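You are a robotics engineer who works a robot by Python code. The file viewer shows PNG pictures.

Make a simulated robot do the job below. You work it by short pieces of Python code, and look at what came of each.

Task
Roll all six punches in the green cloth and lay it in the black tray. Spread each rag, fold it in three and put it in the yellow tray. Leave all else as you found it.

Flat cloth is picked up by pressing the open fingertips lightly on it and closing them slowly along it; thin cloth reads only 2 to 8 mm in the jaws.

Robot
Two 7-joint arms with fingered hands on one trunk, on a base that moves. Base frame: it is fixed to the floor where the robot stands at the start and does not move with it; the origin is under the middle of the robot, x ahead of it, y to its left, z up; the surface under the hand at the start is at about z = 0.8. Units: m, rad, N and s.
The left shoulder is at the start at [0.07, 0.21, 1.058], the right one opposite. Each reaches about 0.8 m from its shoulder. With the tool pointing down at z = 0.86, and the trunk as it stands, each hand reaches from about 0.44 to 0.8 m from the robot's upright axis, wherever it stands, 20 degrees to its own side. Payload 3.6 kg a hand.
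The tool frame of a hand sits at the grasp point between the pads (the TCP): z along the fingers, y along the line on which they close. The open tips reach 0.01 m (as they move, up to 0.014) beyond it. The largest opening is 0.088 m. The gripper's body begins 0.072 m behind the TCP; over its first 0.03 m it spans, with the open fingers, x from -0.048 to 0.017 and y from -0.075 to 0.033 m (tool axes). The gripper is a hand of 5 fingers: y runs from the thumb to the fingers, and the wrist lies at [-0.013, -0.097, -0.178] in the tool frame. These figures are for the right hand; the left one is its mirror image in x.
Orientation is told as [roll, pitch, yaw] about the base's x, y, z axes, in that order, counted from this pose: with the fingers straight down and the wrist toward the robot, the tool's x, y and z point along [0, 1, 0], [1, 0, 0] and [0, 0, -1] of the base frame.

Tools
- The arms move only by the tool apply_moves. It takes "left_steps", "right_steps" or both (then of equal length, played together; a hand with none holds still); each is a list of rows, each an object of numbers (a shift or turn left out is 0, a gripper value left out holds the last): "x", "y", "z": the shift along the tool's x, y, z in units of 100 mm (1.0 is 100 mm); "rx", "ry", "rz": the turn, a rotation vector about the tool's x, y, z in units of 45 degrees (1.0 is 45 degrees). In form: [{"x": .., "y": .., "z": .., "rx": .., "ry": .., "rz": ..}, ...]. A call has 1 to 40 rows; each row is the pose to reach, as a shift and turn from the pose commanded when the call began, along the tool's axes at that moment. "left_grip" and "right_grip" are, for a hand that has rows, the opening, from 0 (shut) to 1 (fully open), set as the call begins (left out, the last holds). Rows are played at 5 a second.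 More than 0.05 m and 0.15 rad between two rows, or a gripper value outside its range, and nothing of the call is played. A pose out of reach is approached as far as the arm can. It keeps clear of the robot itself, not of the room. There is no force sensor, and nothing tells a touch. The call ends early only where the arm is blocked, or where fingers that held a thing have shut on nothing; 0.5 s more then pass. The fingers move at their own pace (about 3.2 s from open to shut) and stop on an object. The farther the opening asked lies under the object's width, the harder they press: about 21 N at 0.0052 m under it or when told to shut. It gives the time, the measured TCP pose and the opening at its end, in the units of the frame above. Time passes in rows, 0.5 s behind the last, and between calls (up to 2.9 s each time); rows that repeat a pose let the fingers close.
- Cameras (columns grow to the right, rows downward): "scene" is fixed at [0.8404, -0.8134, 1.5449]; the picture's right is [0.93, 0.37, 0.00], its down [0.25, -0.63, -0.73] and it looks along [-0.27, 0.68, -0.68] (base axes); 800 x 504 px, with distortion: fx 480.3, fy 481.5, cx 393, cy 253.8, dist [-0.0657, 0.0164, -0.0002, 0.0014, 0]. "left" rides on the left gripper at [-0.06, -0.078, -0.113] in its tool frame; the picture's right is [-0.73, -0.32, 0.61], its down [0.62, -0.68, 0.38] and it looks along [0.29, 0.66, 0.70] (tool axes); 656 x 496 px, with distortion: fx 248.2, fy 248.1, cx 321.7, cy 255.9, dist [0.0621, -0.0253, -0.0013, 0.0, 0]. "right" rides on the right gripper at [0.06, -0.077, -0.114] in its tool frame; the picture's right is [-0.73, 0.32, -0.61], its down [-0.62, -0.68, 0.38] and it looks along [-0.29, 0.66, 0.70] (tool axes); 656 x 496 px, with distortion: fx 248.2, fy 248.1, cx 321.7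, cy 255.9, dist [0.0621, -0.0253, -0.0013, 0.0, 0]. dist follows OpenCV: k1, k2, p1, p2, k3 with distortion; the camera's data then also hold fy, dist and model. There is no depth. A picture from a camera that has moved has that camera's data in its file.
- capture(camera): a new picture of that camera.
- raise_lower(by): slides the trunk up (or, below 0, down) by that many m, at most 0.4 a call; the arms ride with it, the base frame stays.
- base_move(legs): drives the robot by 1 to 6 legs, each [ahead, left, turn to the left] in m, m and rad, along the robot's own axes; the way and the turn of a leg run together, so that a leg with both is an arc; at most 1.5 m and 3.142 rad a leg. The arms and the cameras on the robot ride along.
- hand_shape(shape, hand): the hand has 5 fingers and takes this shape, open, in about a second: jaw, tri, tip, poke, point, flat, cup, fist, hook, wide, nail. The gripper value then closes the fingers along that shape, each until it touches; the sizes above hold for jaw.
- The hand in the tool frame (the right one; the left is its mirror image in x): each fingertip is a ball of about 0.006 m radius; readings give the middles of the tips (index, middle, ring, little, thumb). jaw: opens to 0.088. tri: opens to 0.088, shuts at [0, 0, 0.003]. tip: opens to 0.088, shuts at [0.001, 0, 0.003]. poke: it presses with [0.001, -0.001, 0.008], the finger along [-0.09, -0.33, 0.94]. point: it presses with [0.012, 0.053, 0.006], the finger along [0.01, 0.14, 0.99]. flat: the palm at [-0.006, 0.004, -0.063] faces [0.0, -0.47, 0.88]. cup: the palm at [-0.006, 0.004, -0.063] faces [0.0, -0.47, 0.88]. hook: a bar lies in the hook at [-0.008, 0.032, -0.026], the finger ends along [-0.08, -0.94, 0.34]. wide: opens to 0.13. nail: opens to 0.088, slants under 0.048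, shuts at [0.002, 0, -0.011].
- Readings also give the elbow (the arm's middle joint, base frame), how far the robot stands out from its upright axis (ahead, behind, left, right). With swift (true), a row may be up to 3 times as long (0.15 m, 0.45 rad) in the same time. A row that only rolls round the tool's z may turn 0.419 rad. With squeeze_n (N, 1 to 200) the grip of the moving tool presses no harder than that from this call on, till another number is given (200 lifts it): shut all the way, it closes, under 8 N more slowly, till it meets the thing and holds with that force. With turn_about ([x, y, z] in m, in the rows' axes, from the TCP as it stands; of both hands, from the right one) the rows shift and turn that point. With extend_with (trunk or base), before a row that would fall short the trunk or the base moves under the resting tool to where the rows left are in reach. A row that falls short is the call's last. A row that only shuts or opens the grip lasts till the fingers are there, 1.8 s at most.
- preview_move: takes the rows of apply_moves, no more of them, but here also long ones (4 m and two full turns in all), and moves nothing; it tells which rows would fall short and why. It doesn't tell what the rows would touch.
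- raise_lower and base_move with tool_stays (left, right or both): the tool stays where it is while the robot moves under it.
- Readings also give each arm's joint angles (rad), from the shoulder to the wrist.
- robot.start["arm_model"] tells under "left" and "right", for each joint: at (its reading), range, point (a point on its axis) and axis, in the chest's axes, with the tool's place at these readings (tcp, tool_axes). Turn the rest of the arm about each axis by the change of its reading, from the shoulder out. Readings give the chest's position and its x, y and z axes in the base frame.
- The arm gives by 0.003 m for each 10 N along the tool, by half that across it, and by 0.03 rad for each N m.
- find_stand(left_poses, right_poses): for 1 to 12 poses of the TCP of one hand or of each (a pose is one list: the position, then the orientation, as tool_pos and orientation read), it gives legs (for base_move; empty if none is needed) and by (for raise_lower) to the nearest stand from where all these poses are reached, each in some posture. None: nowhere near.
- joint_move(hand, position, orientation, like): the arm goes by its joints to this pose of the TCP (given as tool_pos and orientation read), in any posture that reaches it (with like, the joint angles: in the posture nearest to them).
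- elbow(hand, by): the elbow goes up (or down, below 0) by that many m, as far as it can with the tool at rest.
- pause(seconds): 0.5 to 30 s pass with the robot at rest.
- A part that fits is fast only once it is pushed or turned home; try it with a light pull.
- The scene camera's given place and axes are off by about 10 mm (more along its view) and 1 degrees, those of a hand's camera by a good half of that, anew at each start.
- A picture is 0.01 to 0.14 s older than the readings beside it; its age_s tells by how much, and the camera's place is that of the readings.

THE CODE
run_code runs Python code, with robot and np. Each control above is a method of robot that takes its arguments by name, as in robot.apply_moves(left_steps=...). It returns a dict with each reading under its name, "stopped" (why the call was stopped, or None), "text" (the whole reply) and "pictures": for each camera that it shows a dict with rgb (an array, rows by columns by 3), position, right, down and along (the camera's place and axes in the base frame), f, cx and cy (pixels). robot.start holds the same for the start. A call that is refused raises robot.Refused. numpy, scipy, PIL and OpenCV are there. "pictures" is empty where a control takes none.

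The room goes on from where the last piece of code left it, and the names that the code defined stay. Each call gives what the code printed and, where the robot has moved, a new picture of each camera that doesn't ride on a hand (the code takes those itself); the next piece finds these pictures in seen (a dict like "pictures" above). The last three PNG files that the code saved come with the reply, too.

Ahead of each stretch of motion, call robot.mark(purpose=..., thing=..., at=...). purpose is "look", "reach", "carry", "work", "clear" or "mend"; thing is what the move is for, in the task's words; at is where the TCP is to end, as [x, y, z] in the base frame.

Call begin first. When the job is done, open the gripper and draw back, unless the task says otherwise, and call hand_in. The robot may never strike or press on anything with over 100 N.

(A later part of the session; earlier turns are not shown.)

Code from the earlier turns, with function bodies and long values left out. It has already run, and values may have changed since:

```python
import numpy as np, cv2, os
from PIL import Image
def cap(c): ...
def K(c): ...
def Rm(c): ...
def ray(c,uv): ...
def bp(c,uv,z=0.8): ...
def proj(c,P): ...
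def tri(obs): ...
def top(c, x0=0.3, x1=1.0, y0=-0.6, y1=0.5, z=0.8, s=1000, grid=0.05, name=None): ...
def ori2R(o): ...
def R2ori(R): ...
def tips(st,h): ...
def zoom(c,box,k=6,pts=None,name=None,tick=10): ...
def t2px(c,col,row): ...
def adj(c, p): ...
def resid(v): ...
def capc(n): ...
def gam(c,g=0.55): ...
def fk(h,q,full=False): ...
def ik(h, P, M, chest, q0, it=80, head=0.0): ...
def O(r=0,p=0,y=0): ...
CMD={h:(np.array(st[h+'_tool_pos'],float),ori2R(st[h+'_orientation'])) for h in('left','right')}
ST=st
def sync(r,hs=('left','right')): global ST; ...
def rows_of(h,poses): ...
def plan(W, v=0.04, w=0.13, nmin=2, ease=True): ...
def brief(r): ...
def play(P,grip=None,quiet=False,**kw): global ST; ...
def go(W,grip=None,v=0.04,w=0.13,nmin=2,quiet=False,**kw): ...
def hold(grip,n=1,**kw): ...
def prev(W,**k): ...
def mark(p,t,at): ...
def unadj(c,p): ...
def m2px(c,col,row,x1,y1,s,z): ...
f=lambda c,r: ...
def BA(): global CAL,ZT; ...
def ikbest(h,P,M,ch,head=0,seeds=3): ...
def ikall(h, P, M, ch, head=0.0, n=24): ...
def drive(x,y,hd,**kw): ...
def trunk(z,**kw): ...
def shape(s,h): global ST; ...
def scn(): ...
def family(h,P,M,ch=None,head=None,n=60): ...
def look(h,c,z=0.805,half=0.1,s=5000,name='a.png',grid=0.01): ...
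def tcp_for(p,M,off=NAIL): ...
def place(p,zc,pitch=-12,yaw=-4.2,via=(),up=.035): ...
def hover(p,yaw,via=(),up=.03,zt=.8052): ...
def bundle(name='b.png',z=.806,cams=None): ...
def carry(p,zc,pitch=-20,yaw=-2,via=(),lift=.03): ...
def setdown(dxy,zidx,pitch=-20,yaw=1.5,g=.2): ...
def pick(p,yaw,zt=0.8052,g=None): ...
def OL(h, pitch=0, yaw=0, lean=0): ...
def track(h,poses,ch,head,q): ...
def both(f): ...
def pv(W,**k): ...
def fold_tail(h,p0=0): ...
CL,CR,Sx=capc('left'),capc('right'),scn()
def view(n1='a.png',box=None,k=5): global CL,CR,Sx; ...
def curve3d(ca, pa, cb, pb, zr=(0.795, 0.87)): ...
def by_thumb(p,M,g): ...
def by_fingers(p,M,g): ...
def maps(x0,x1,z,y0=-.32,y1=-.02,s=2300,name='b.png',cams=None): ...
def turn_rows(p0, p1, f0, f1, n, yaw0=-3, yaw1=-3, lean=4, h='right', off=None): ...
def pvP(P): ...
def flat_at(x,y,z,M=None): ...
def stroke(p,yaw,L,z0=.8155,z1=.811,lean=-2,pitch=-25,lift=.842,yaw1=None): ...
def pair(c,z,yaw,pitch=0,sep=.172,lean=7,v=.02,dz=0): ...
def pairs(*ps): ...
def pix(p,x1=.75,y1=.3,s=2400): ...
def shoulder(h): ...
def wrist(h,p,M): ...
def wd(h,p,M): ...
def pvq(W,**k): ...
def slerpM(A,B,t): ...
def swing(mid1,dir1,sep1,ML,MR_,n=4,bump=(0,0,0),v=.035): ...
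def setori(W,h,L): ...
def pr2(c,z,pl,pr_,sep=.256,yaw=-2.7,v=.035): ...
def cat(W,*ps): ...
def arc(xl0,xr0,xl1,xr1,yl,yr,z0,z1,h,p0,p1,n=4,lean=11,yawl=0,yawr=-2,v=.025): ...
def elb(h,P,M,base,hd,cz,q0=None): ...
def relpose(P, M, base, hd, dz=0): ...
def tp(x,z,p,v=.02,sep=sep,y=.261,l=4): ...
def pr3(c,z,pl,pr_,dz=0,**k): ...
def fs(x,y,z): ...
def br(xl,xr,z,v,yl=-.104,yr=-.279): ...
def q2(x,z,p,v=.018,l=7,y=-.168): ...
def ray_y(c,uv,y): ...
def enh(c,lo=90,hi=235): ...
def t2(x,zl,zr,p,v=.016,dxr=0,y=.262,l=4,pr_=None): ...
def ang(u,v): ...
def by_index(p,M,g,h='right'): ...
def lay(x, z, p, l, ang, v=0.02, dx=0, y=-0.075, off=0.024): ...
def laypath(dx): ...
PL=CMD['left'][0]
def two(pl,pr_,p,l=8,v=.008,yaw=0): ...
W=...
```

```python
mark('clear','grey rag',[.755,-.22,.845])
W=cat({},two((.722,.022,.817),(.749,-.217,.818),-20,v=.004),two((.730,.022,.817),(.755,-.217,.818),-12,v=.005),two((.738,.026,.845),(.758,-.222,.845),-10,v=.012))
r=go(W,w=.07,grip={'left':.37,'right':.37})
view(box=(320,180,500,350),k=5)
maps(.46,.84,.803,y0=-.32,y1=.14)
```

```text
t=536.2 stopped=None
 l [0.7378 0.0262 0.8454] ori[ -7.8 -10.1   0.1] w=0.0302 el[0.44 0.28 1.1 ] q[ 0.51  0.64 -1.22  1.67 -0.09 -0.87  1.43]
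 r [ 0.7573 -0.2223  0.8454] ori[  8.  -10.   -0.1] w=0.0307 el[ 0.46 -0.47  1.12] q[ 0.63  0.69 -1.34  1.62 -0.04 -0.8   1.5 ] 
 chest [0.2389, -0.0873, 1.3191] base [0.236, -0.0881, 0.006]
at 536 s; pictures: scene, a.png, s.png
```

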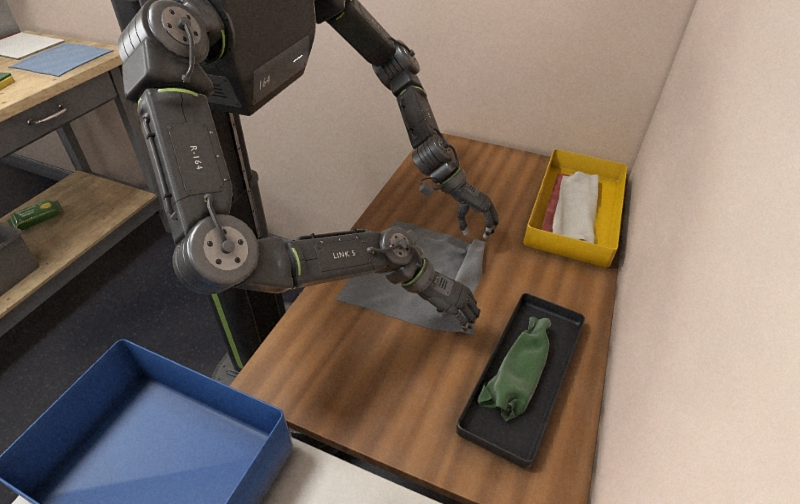

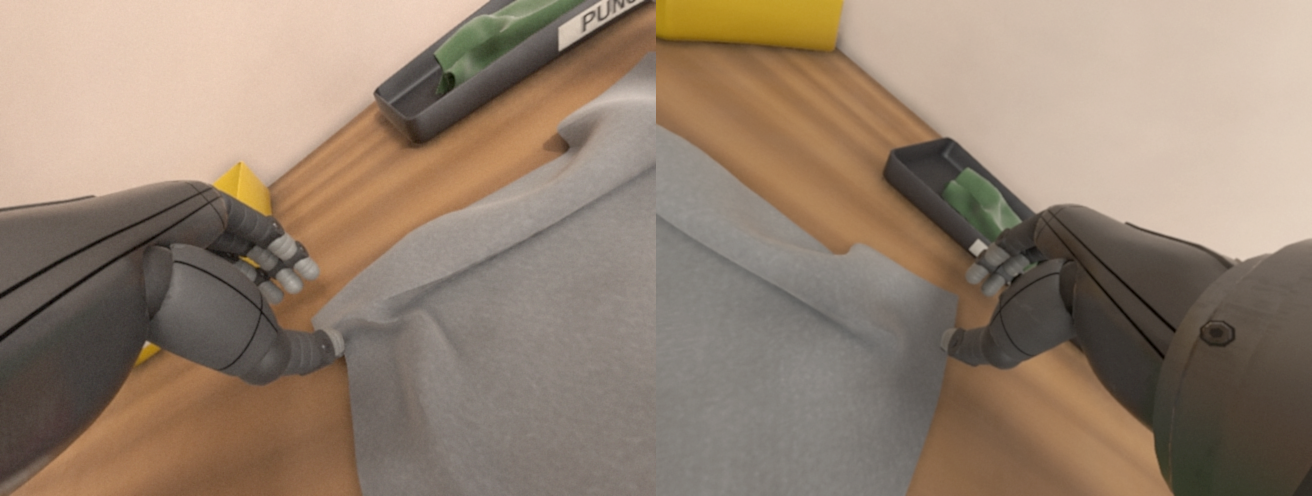

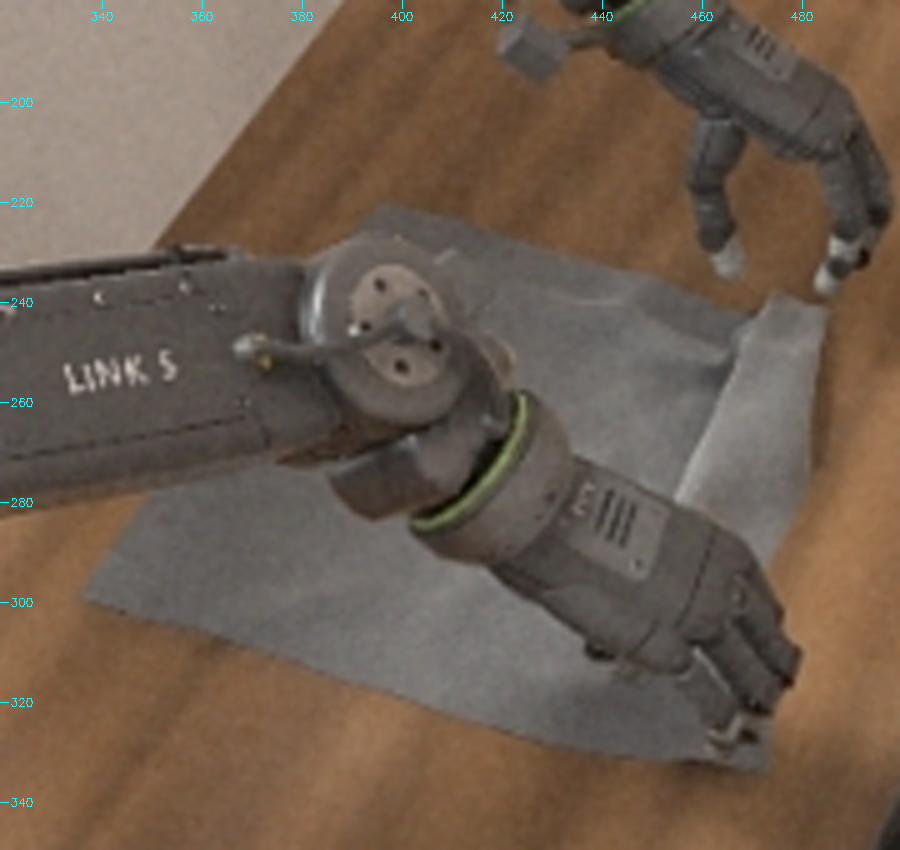

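```python
view(box=(430,215,510,345),k=8)
a=zoom(gam(CL,.8),(270,230,450,400),4,tick=20);b=zoom(gam(CR,.8),(170,220,350,390),4,tick=20)
Image.fromarray(np.hstack([a,b])).save('b.png')
print('C',tri([(Sx,(485,241)),(CL,(312,319))]))
print('D',tri([(Sx,(473,333)),(CR,(304,295))]))
print('B',bp(Sx,(394.5,220),.803).round(3),'A',bp(Sx,(336,299),.803).round(3))
```

```text
C (array([0.7604, 0.0471, 0.8088]), [array([-0. ,  0.1]), array([-0.3, -0.1])])
D (array([ 0.7966, -0.2247,  0.8057]), [array([-0.4,  0.3]), array([-0.1, -1.2])])
B [0.533 0.051 0.803] A [ 0.509 -0.237  0.803]
at 536 s; pictures: a.png, s.png, b.png
```

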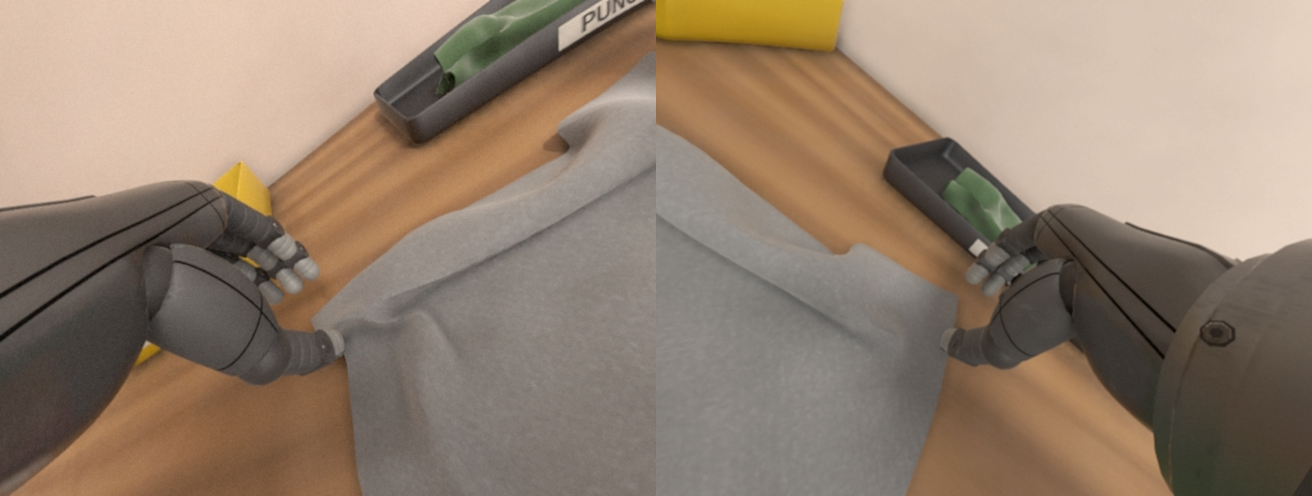

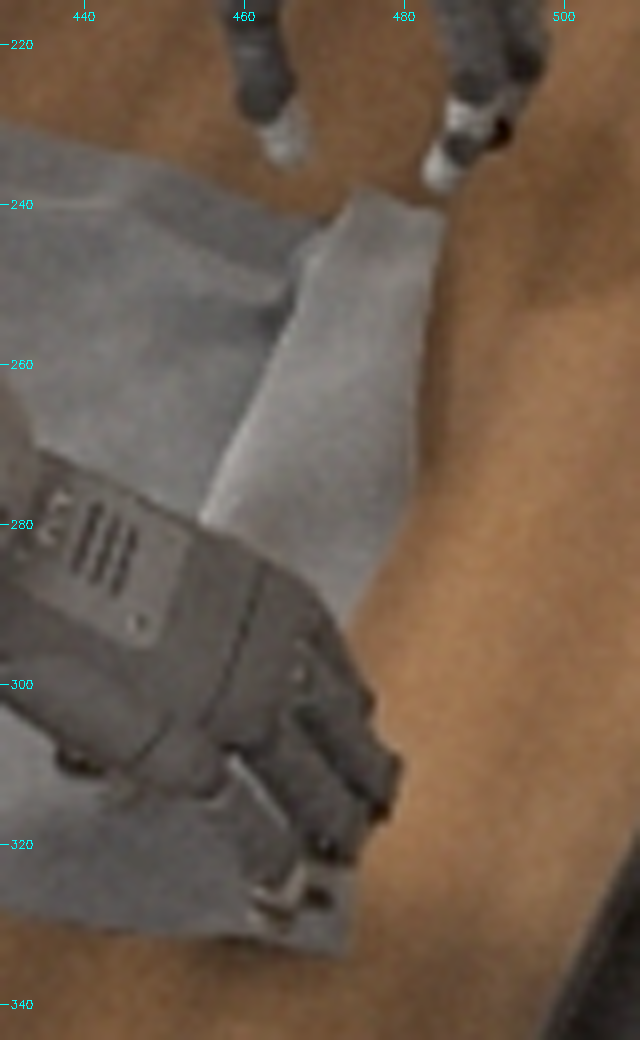

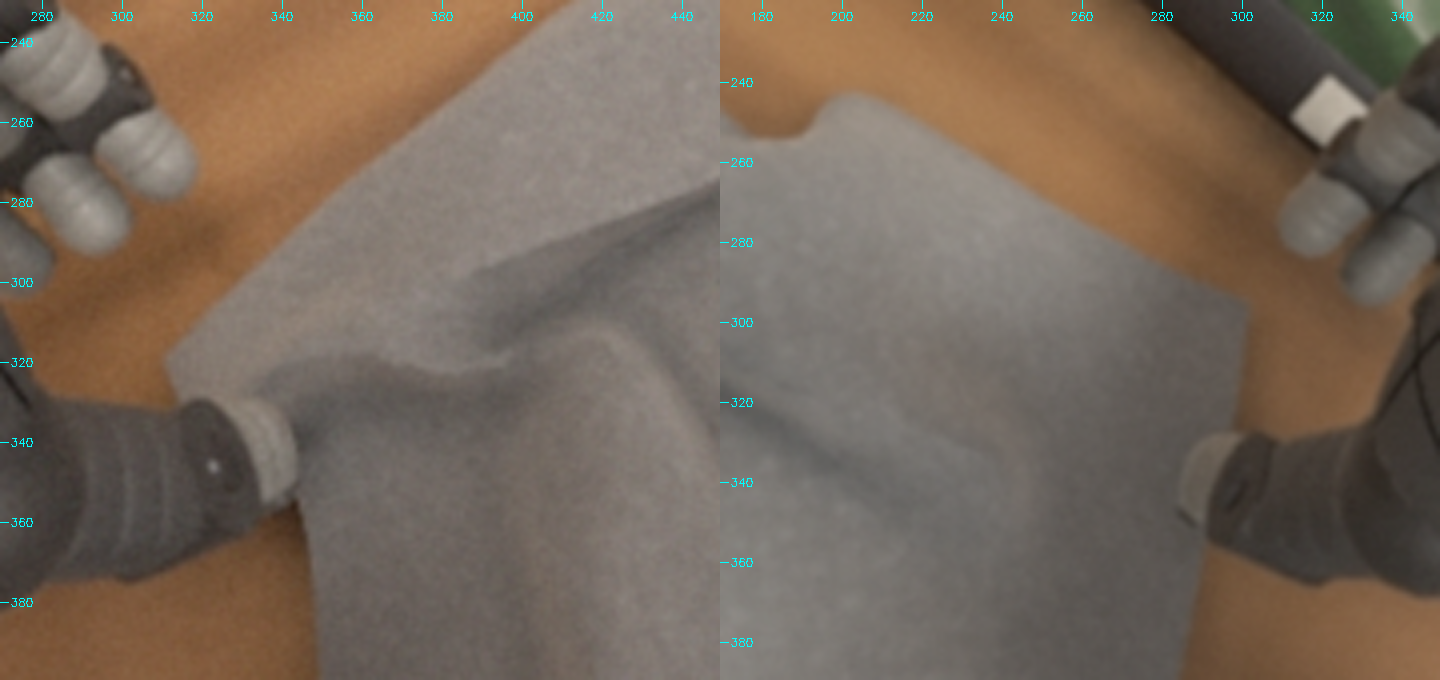

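```python
print('edge b');print(curve3d(Sx,[(485,241),(483.5,250),(482,260),(481.5,270),(481,278),(473,292)],CL,[(312,319),(355,275),(412,230),(470,205),(525,175),(567,150)],zr=(.798,.85)).round(3))
print('ridge');print(curve3d(Sx,[(474,238),(467,246),(466,255),(461,268),(455,280)],CL,[(335,322),(360,318),(385,300),(450,275),(520,243),(600,195),(655,165)],zr=(.798,.85)).round(3))
print('edge b right');print(curve3d(CR,[(304,295),(260,273),(205,243),(185,254),(160,240)],CL,[(412,230),(470,205),(525,175),(567,150),(558,127),(600,95),(655,52)],zr=(.798,.85)).round(3))
print('edge d');print(curve3d(Sx,[(473,333),(462,331),(450,331),(430,329),(410,323)],CR,[(304,295),(298,330),(285,385),(270,440),(253,495)],zr=(.798,.85)).round(3))
print('edge a');print(curve3d(Sx,[(468,242),(458,239),(447,234),(430,230)],CL,[(335,335),(346,358),(351,400),(358,450),(363,495)],zr=(.798,.85)).round(3))
```

```text
edge b
[[ 0.76   0.047  0.809  0.523]
 [ 0.765  0.008  0.815  0.238]
 [ 0.769 -0.026  0.816  0.291]
 [ 0.774 -0.051  0.81   0.245]
 [ 0.778 -0.068  0.802  0.477]
 [ 0.771 -0.113  0.8    0.38 ]]
ridge
[[ 0.737  0.027  0.827  5.376]
 [ 0.728 -0.006  0.827  0.266]
 [ 0.731 -0.023  0.816  0.376]
 [ 0.73  -0.06   0.809  0.45 ]
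 [ 0.727 -0.101  0.809  0.166]]
edge b right
[[ 0.803 -0.227  0.798  6.729]
 [ 0.796 -0.186  0.798  2.921]
 [ 0.779 -0.143  0.812  3.221]
 [ 0.768 -0.138  0.805  0.202]
 [ 0.773 -0.118  0.798  0.21 ]]
edge d
[[ 0.797 -0.224  0.806  2.372]
 [ 0.776 -0.228  0.808  0.221]
 [ 0.754 -0.233  0.804  0.462]
 [ 0.715 -0.239  0.8    0.169]
 [ 0.674 -0.242  0.804 15.169]]
edge a
[[  0.723   0.035   0.804   0.146]
 [  0.697   0.044   0.798   0.286]
 [  0.669   0.047   0.803   4.336]
 [  0.629   0.033   0.814 166.127]]
at 536 s; pictures: none, as the robot has not moved
```

```python
for z in(.825,.835): print(bp(Sx,(523,294),z).round(3),bp(Sx,(457,428),z).round(3))
g=.37
ML=OL('left',12,0,4);MR=OL('right',-1,0,5)
L=[(by_index((.757,.022,.828),ML,g,'left'),ML,.012),(by_index((.757,.022,.809),ML,g,'left'),ML,.006),(by_index((.781,.022,.809),ML,g,'left'),ML,.007),(by_index((.806,.022,.809),ML,g,'left'),ML,.007)]
pr_=by_index((.790,-.204,.8062),MR,g)
Rr=[(pr_+[0,0,.02],MR,.012),(pr_+[0,0,.002],MR,.006),(pr_+[0,0,.001],MR,.007),(pr_,MR,.007)]
W={'left':L,'right':Rr};print(pr_,pvq(W,w=.1))
```

```text
[ 0.872 -0.105  0.825] [ 0.82  -0.436  0.825]
[ 0.871 -0.115  0.835] [ 0.82  -0.441  0.835]
[ 0.7677 -0.2092  0.8084] (True, 16, 'every row is in reach')
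at 536 s; pictures: scene
```

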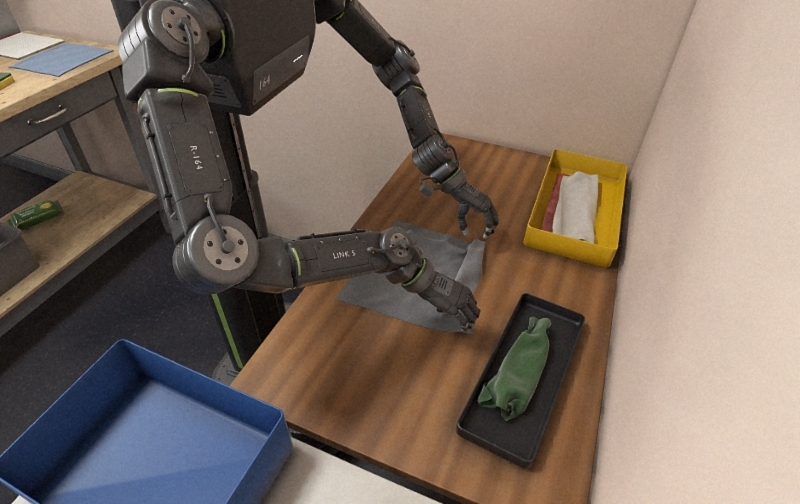

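```python
ML=OL('left',9,0,4)
L=[(by_index(p,ML,g,'left'),ML,v) for p,v in [((.757,.020,.828),.012),((.757,.020,.8085),.006),((.781,.019,.8085),.007),((.804,.018,.8085),.007)]]
W={'left':L,'right':Rr}
mark('work','grey rag',L[-1][0])
r=go(W,w=.1)
view(box=(330,190,520,350),k=5)
print(tips(ST,'left').round(4));print(tips(ST,'right').round(4))
```

```text
t=539.7 stopped=None
 l [0.7817 0.0234 0.8149] ori[-4.   9.   0.1] w=0.0316 el[0.51 0.23 1.11] q[ 0.75  0.44 -1.28  1.25  0.5  -0.9   1.03]
 r [ 0.7675 -0.2091  0.8112] ori[ 5.  -1.2  0.2] w=0.0316 el[ 0.49 -0.44  1.12] q[ 0.73  0.56 -1.42  1.41  0.2  -0.8   1.36] 
 chest [0.2382, -0.0873, 1.3193] base [0.236, -0.0881, 0.006]
[[0.8027 0.0182 0.8086]
 [0.8028 0.0321 0.8085]
 [0.804  0.0458 0.8103]
 [0.8076 0.0599 0.8188]
 [0.7578 0.0234 0.8151]]
[[ 0.791  -0.2037  0.8083]
 [ 0.7894 -0.2186  0.8091]
 [ 0.7889 -0.2319  0.8092]
 [ 0.7922 -0.2452  0.8197]
 [ 0.745  -0.2091  0.8072]]
at 540 s; pictures: scene, a.png, s.png
```

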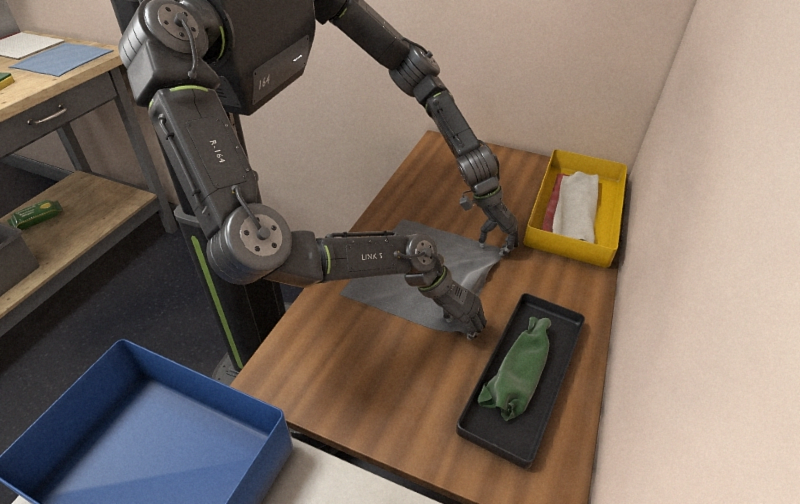

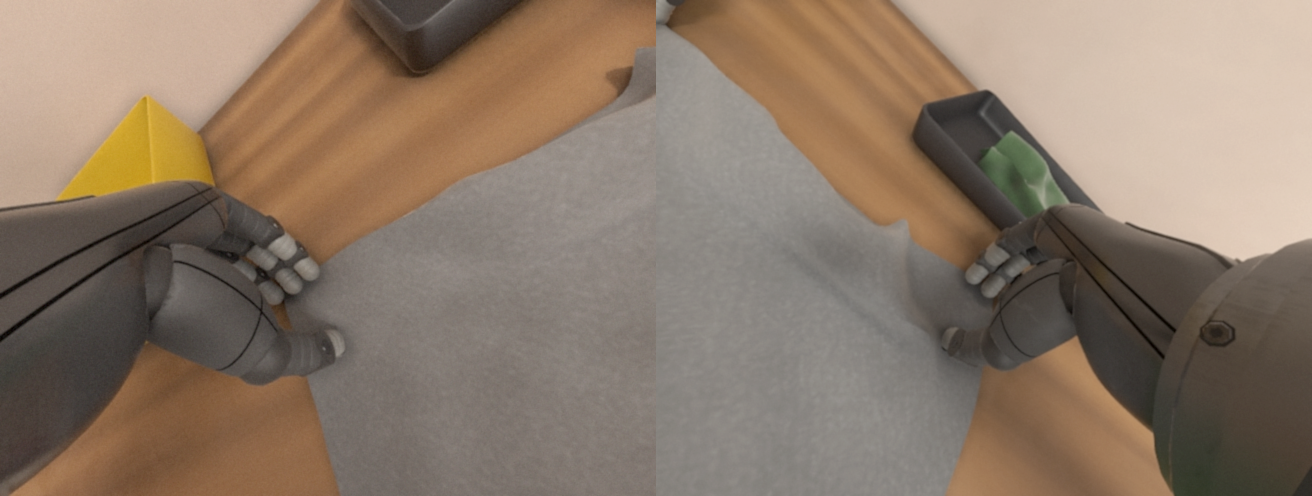

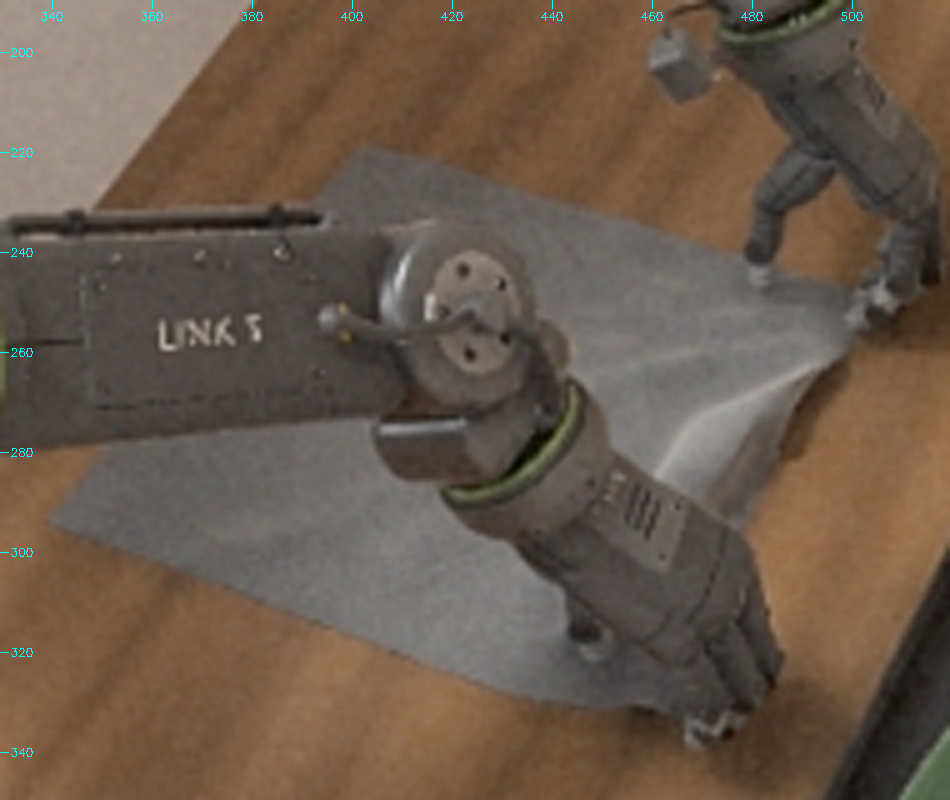

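```python
print('B',bp(Sx,(401.5,218.5),.803).round(3),'A',bp(Sx,(339,294),.803).round(3))
ML=OL('left',0,0,4)
pl=by_index((.804,.018,.8058),ML,g,'left');print(pl)
mark('reach','grey rag',pl)
r=go({'left':[(pl,ML,.004)]},w=.08,quiet=True)
r=hold({'left':0,'right':0},n=7,squeeze_n=7)
mark('work','grey rag',[.78,.03,.835])
W=cat({},two((.782,.029,.832),(.770,-.216,.832),-8,l=6,v=.007))
r=go(W,w=.08)
view(box=(330,190,520,350),k=5)
```

```text
B [0.547 0.063 0.803] A [ 0.509 -0.222  0.803]
[0.7817 0.0232 0.8084]
t=544.2 stopped=None
 l [0.7815 0.0228 0.8117] ori[-4.  -0.3  0.1] w=0.0000 el[0.49 0.24 1.1 ] q[ 0.67  0.47 -1.27  1.32  0.22 -0.84  1.2 ]
 r [ 0.7671 -0.209   0.8115] ori[ 5.1 -1.2  0.2] w=0.0000 el[ 0.49 -0.44  1.12] q[ 0.73  0.56 -1.42  1.4   0.2  -0.8   1.36] 
 chest [0.2372, -0.0875, 1.3193] base [0.236, -0.0881, 0.006]
t=545.8 stopped=None
 l [0.7818 0.0288 0.8328] ori[-6.1 -8.   0.2] w=0.0000 el[0.47 0.26 1.1 ] q[ 0.61  0.55 -1.24  1.46  0.03 -0.81  1.34]
 r [ 0.7692 -0.2162  0.8326] ori[ 5.9 -7.9  0.1] w=0.0000 el[ 0.48 -0.45  1.12] q[ 0.68  0.62 -1.37  1.52  0.02 -0.81  1.45] 
 chest [0.2392, -0.0873, 1.3187] base [0.236, -0.0881, 0.006]
at 546 s; pictures: scene, a.png, s.png
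```

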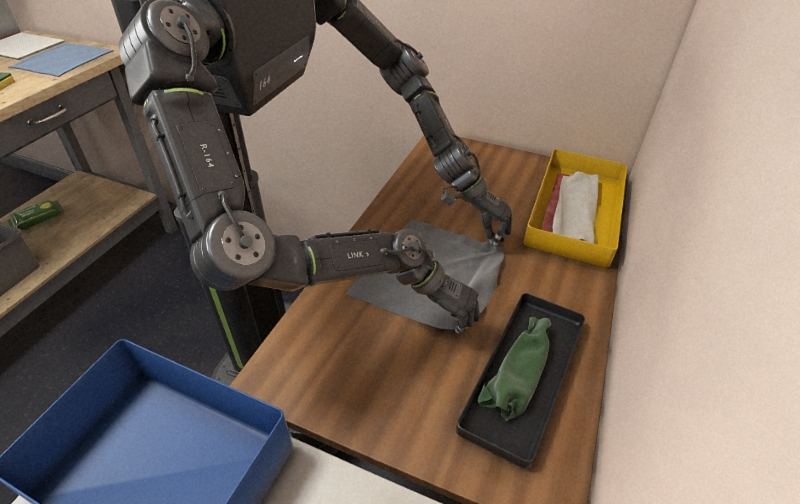

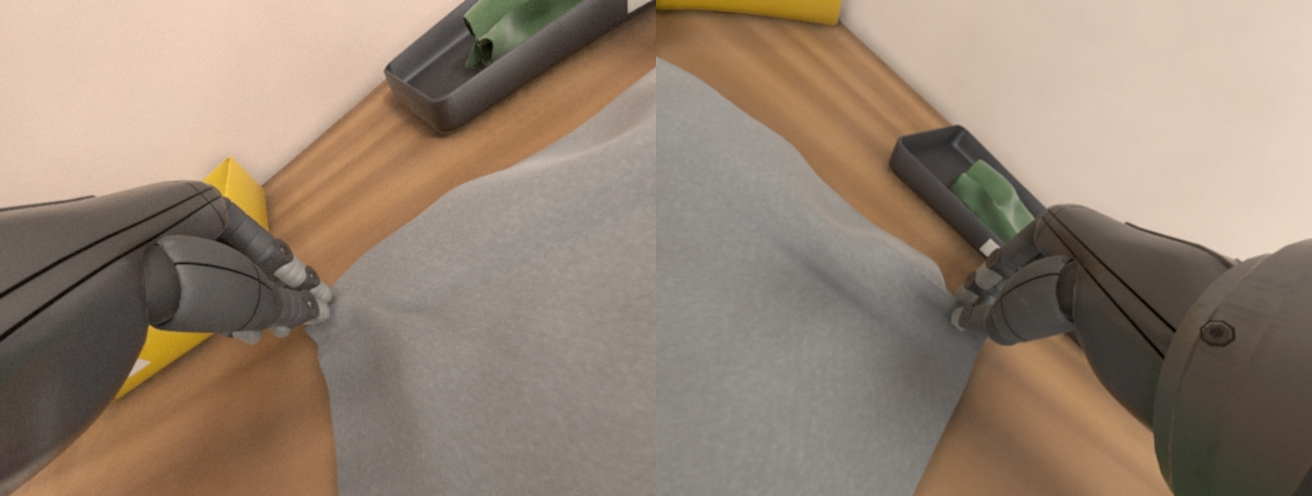

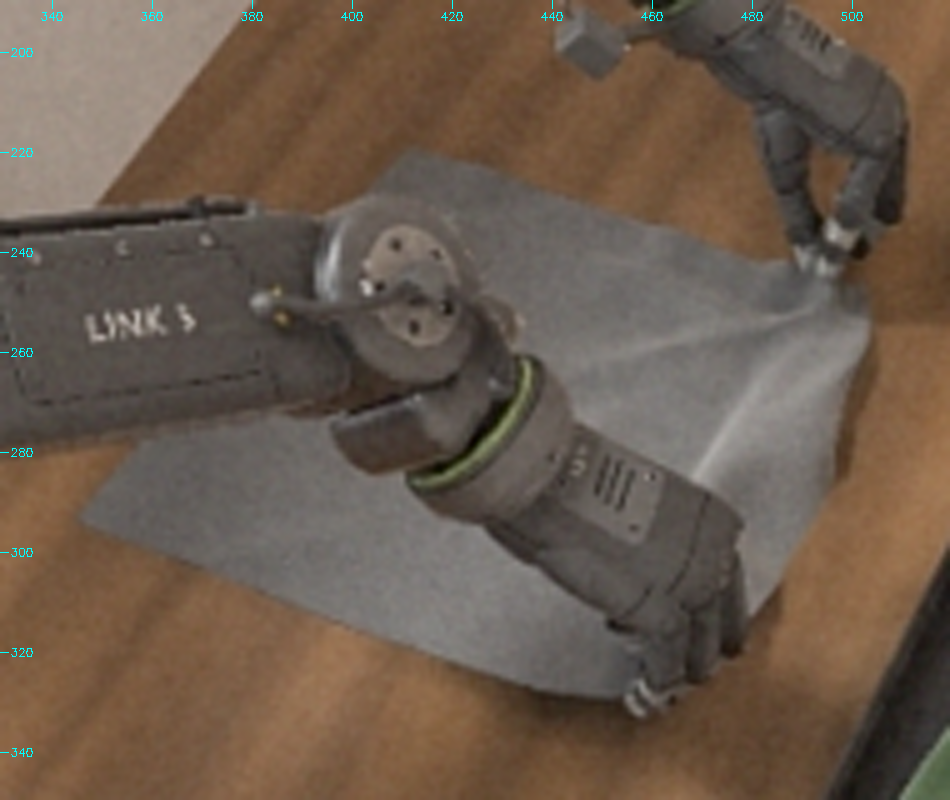

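```python
print('B',bp(Sx,(411,218.5),.803).round(3),'A',bp(Sx,(345.5,293),.803).round(3))
W={'left':[],'right':[]}
for t in np.linspace(0,1,6)[1:]:
    u=(1-np.cos(np.pi*t))/2*.8+.2*t;z=.832+(.823-.832)*t+.047*np.sin(np.pi*t);p=-8+(-32+8)*t
    W['left'].append((np.array([.782+(.686-.782)*u,.029+.010*u,z]),OL('left',p,-4*t,6),.012))
    W['right'].append((np.array([.770+(.660-.770)*u,-.216+.010*u,z]),OL('right',p,-4*t,6),.012))
print(pvq(W))
mark('work','grey rag',W['left'][-1][0])
r=go(W)
view(box=(330,190,520,350),k=5)
```

```text
B [0.569 0.071 0.803] A [ 0.521 -0.214  0.803]
(True, 14, 'every row is in reach')
t=553.3 stopped=None
 l [0.6869 0.0392 0.8234] ori[ -6.1 -32.   -3.8] w=0.0000 el[0.37 0.29 1.07] q[ 0.2   0.66 -1.18  1.64 -1.01 -0.79  1.93]
 r [ 0.6604 -0.2065  0.8226] ori[  6. -32.  -4.] w=0.0000 el[ 0.38 -0.46  1.07] q[ 0.28  0.64 -1.39  1.68 -0.94 -1.1   1.99] 
 chest [0.238, -0.0871, 1.3191] base [0.236, -0.0881, 0.006]
at 553 s; pictures: scene, a.png, s.png
```

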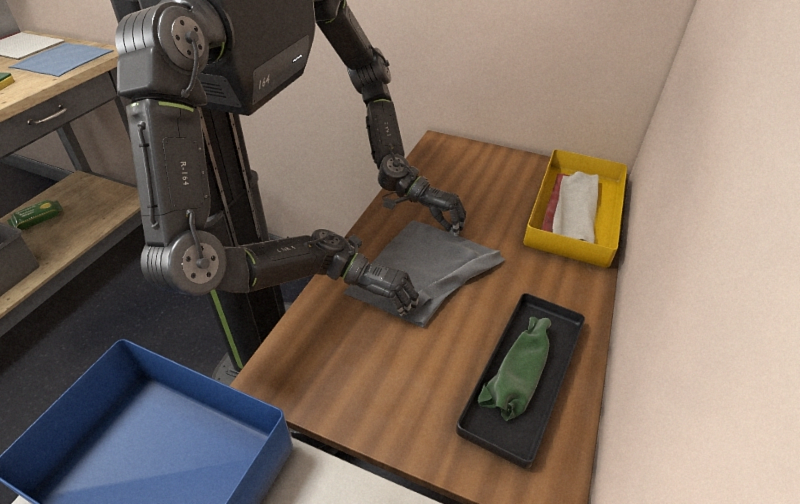

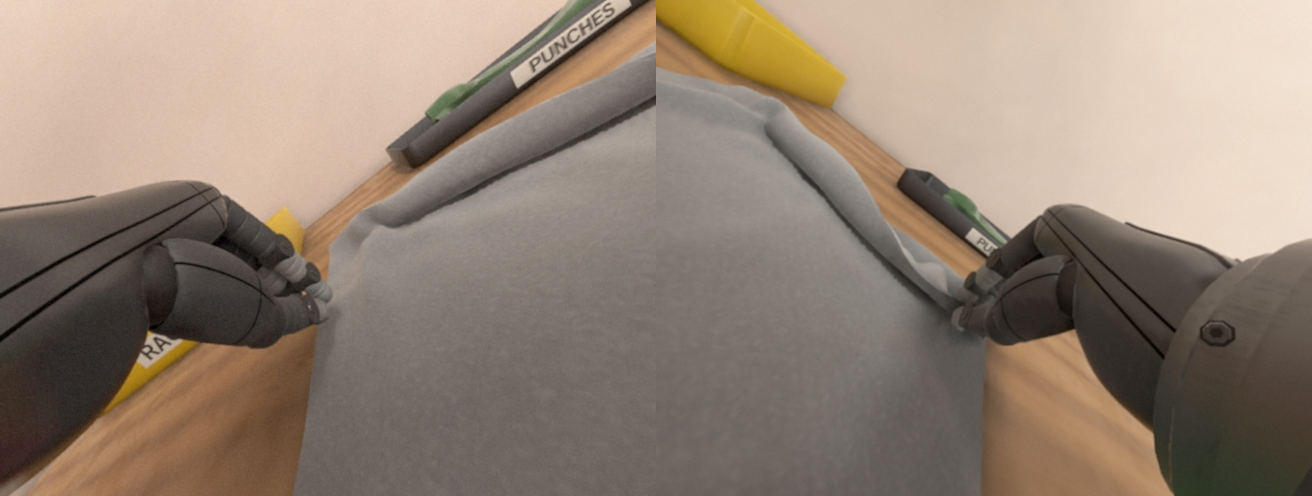

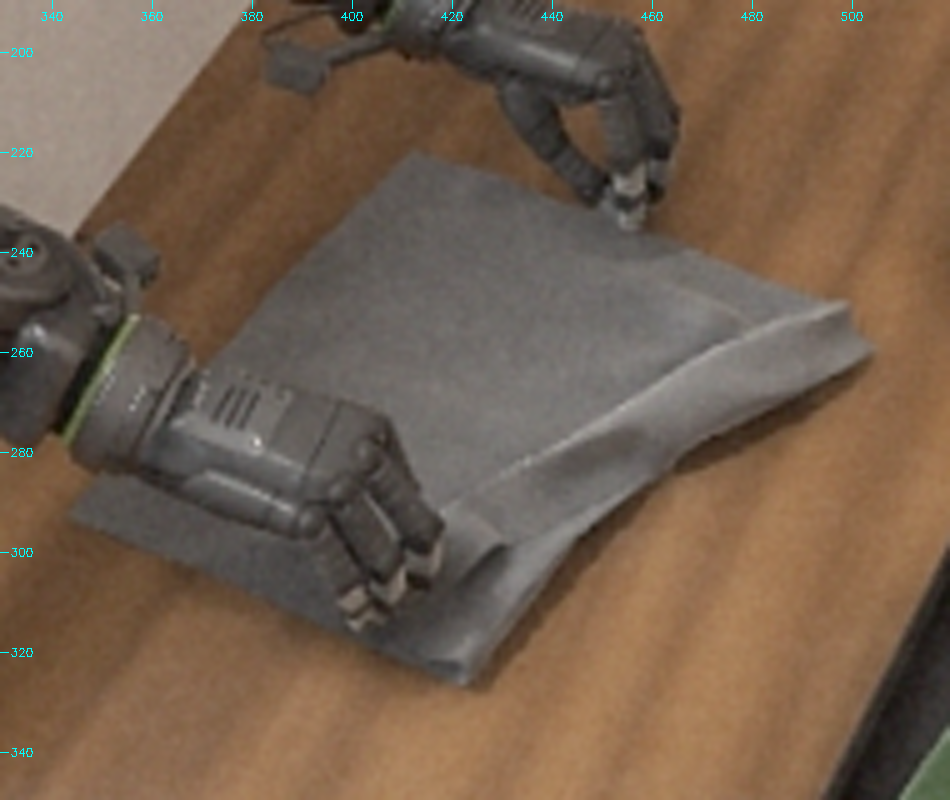

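```python
view(box=(440,225,520,295),k=11)
a=zoom(gam(CL,.8),(300,160,460,290),5,tick=20);b=zoom(gam(CR,.8),(0,40,160,170),5,tick=20)
Image.fromarray(np.hstack([a,b])).save('b.png')
```

```text
at 553 s; pictures: a.png, s.png, b.png
```

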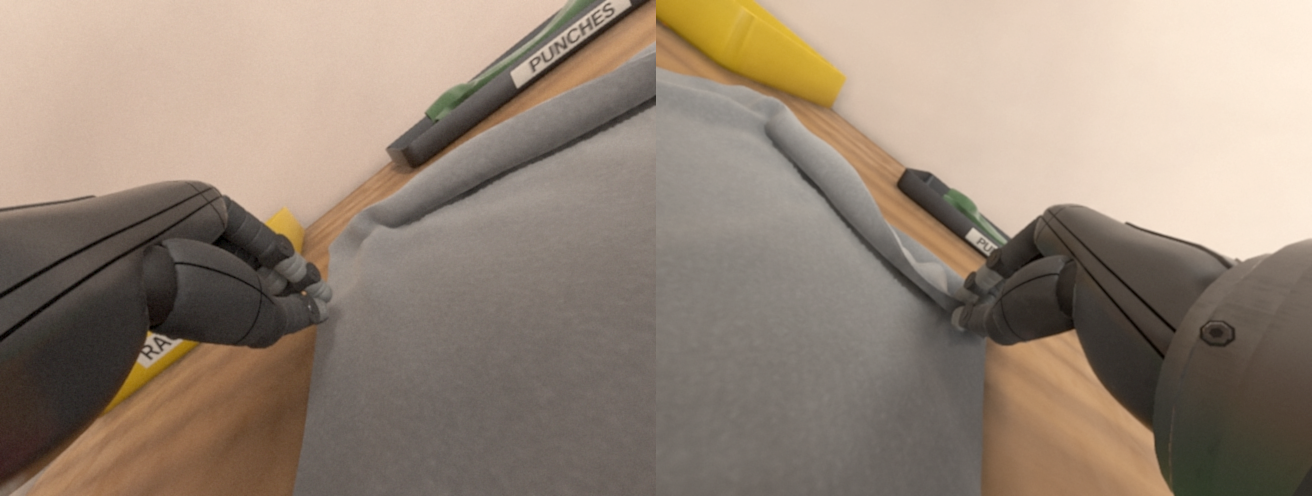

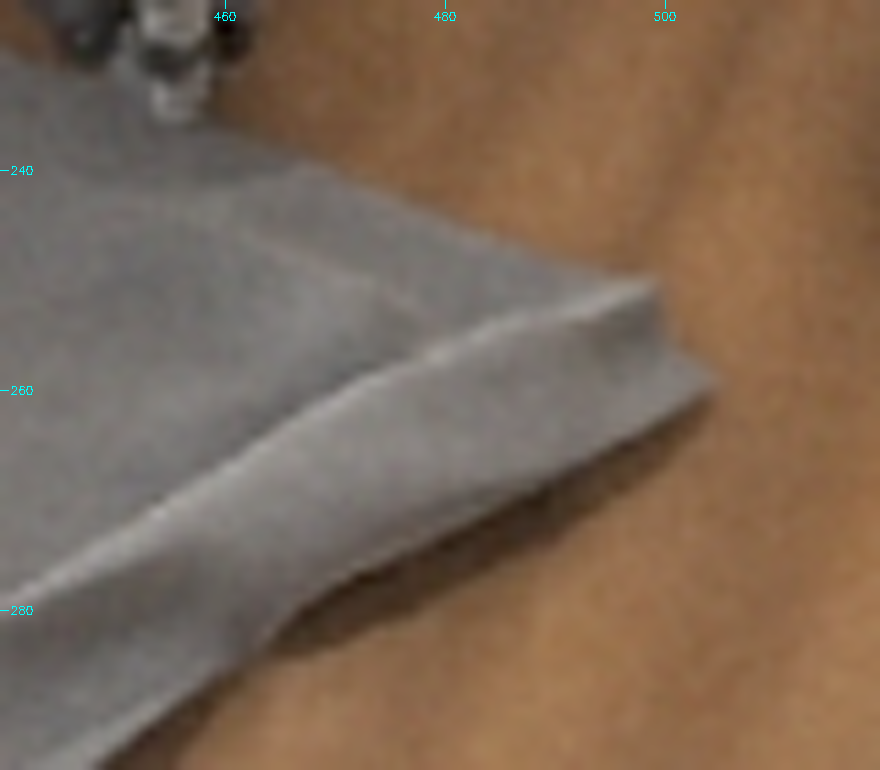

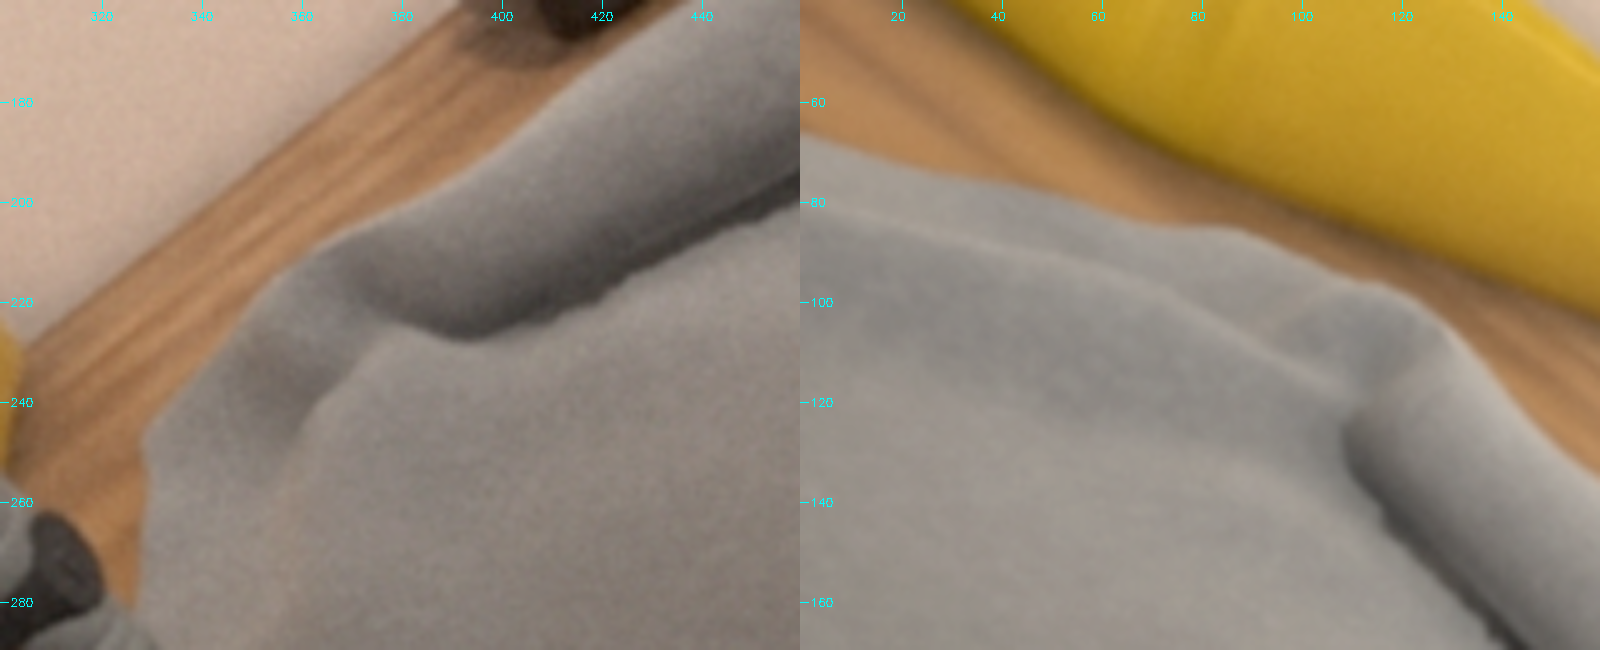

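```python
print('ridge');print(curve3d(Sx,[(498.5,250.5),(493,252),(486,254),(478,257),(470,261),(458,269),(445,277)],CL,[(328,247),(345,228),(358,213),(375,205),(395,193),(415,175),(440,157),(500,125),(560,97)],zr=(.798,.85)).round(3))
print('ridge end',tri([(Sx,(498.5,250.5)),(CL,(329,247)),(CR,(85,85))]))
for z in(.803,.808,.813,.82):print(z,[bp(Sx,uv,z).round(3).tolist() for uv in[(504.5,259.5),(495,265),(485,270),(468,279)]])
print('S1 right',bp(Sx,(423,327),.806).round(3),bp(Sx,(446,296),.81).round(3))
print('B',bp(Sx,(413,219),.803).round(3),'A',bp(Sx,(343,293),.803).round(3))
```

```text
ridge
[[ 0.797  0.022  0.812  0.075]
 [ 0.787  0.006  0.818  0.144]
 [ 0.774 -0.014  0.825  0.121]
 [ 0.759 -0.03   0.825  0.162]
 [ 0.746 -0.052  0.828  0.157]
 [ 0.728 -0.086  0.829  0.128]
 [ 0.708 -0.115  0.825  0.455]]
ridge end (array([0.7969, 0.0246, 0.8113]), [array([ 0.1, -0.4]), array([ 0.2, -0.2]), array([0.2, 1.1])])
0.803 [[0.815, 0.008, 0.803], [0.799, -0.018, 0.803], [0.781, -0.042, 0.803], [0.752, -0.082, 0.803]]
0.808 [[0.815, 0.002, 0.808], [0.799, -0.023, 0.808], [0.781, -0.047, 0.808], [0.753, -0.087, 0.808]]
0.813 [[0.816, -0.003, 0.813], [0.799, -0.029, 0.813], [0.782, -0.052, 0.813], [0.753, -0.092, 0.813]]
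0.82 [[0.816, -0.011, 0.82], [0.8, -0.036, 0.82], [0.782, -0.059, 0.82], [0.754, -0.099, 0.82]]
S1 right [ 0.701 -0.244  0.806] [ 0.722 -0.153  0.81 ]
B [0.574 0.071 0.803] A [ 0.516 -0.216  0.803]
at 553 s; pictures: none, as the robot has not moved
```

```python
ML=OL('left',0,-34,4);g=.33
pl=np.array([.7835,.002,.8085])
W={'left':[(np.array([.715,.03,.852]),OL('left',-20,-14,6),.02),(np.array([.77,.008,.852]),OL('left',-4,-31,4),.02),(pl+[0,0,.022],ML,.012),(pl,ML,.007)]}
print(pvq(W))
mark('mend','grey rag',pl)
r=go(W,grip={'left':g})
view(box=(440,215,530,295),k=10)
zoom(gam(CL,.8),(250,220,420,390),5,tick=20,name='b.png')
print(tips(ST,'left').round(4))
```

```text
(True, 12, 'every row is in reach')
t=556.3 stopped=None
 l [0.7851 0.0019 0.8107] ori[ -4.   -0.2 -34.1] w=0.0293 el[0.56 0.23 1.18] q[ 1.11  0.44 -1.99  1.17  0.82 -0.25  0.81]
 r [ 0.66   -0.2068  0.8227] ori[  6. -32.  -4.] w=0.0000 el[ 0.38 -0.46  1.07] q[ 0.28  0.64 -1.4   1.68 -0.94 -1.1   1.99] 
 chest [0.2381, -0.0876, 1.32] base [0.236, -0.0881, 0.006]
[[ 0.7991 -0.0141  0.8079]
 [ 0.8061 -0.0014  0.807 ]
 [ 0.816   0.0088  0.8075]
 [ 0.8244  0.0188  0.818 ]
 [ 0.7682  0.014   0.809 ]]
at 556 s; pictures: scene, a.png, s.png, b.png
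```

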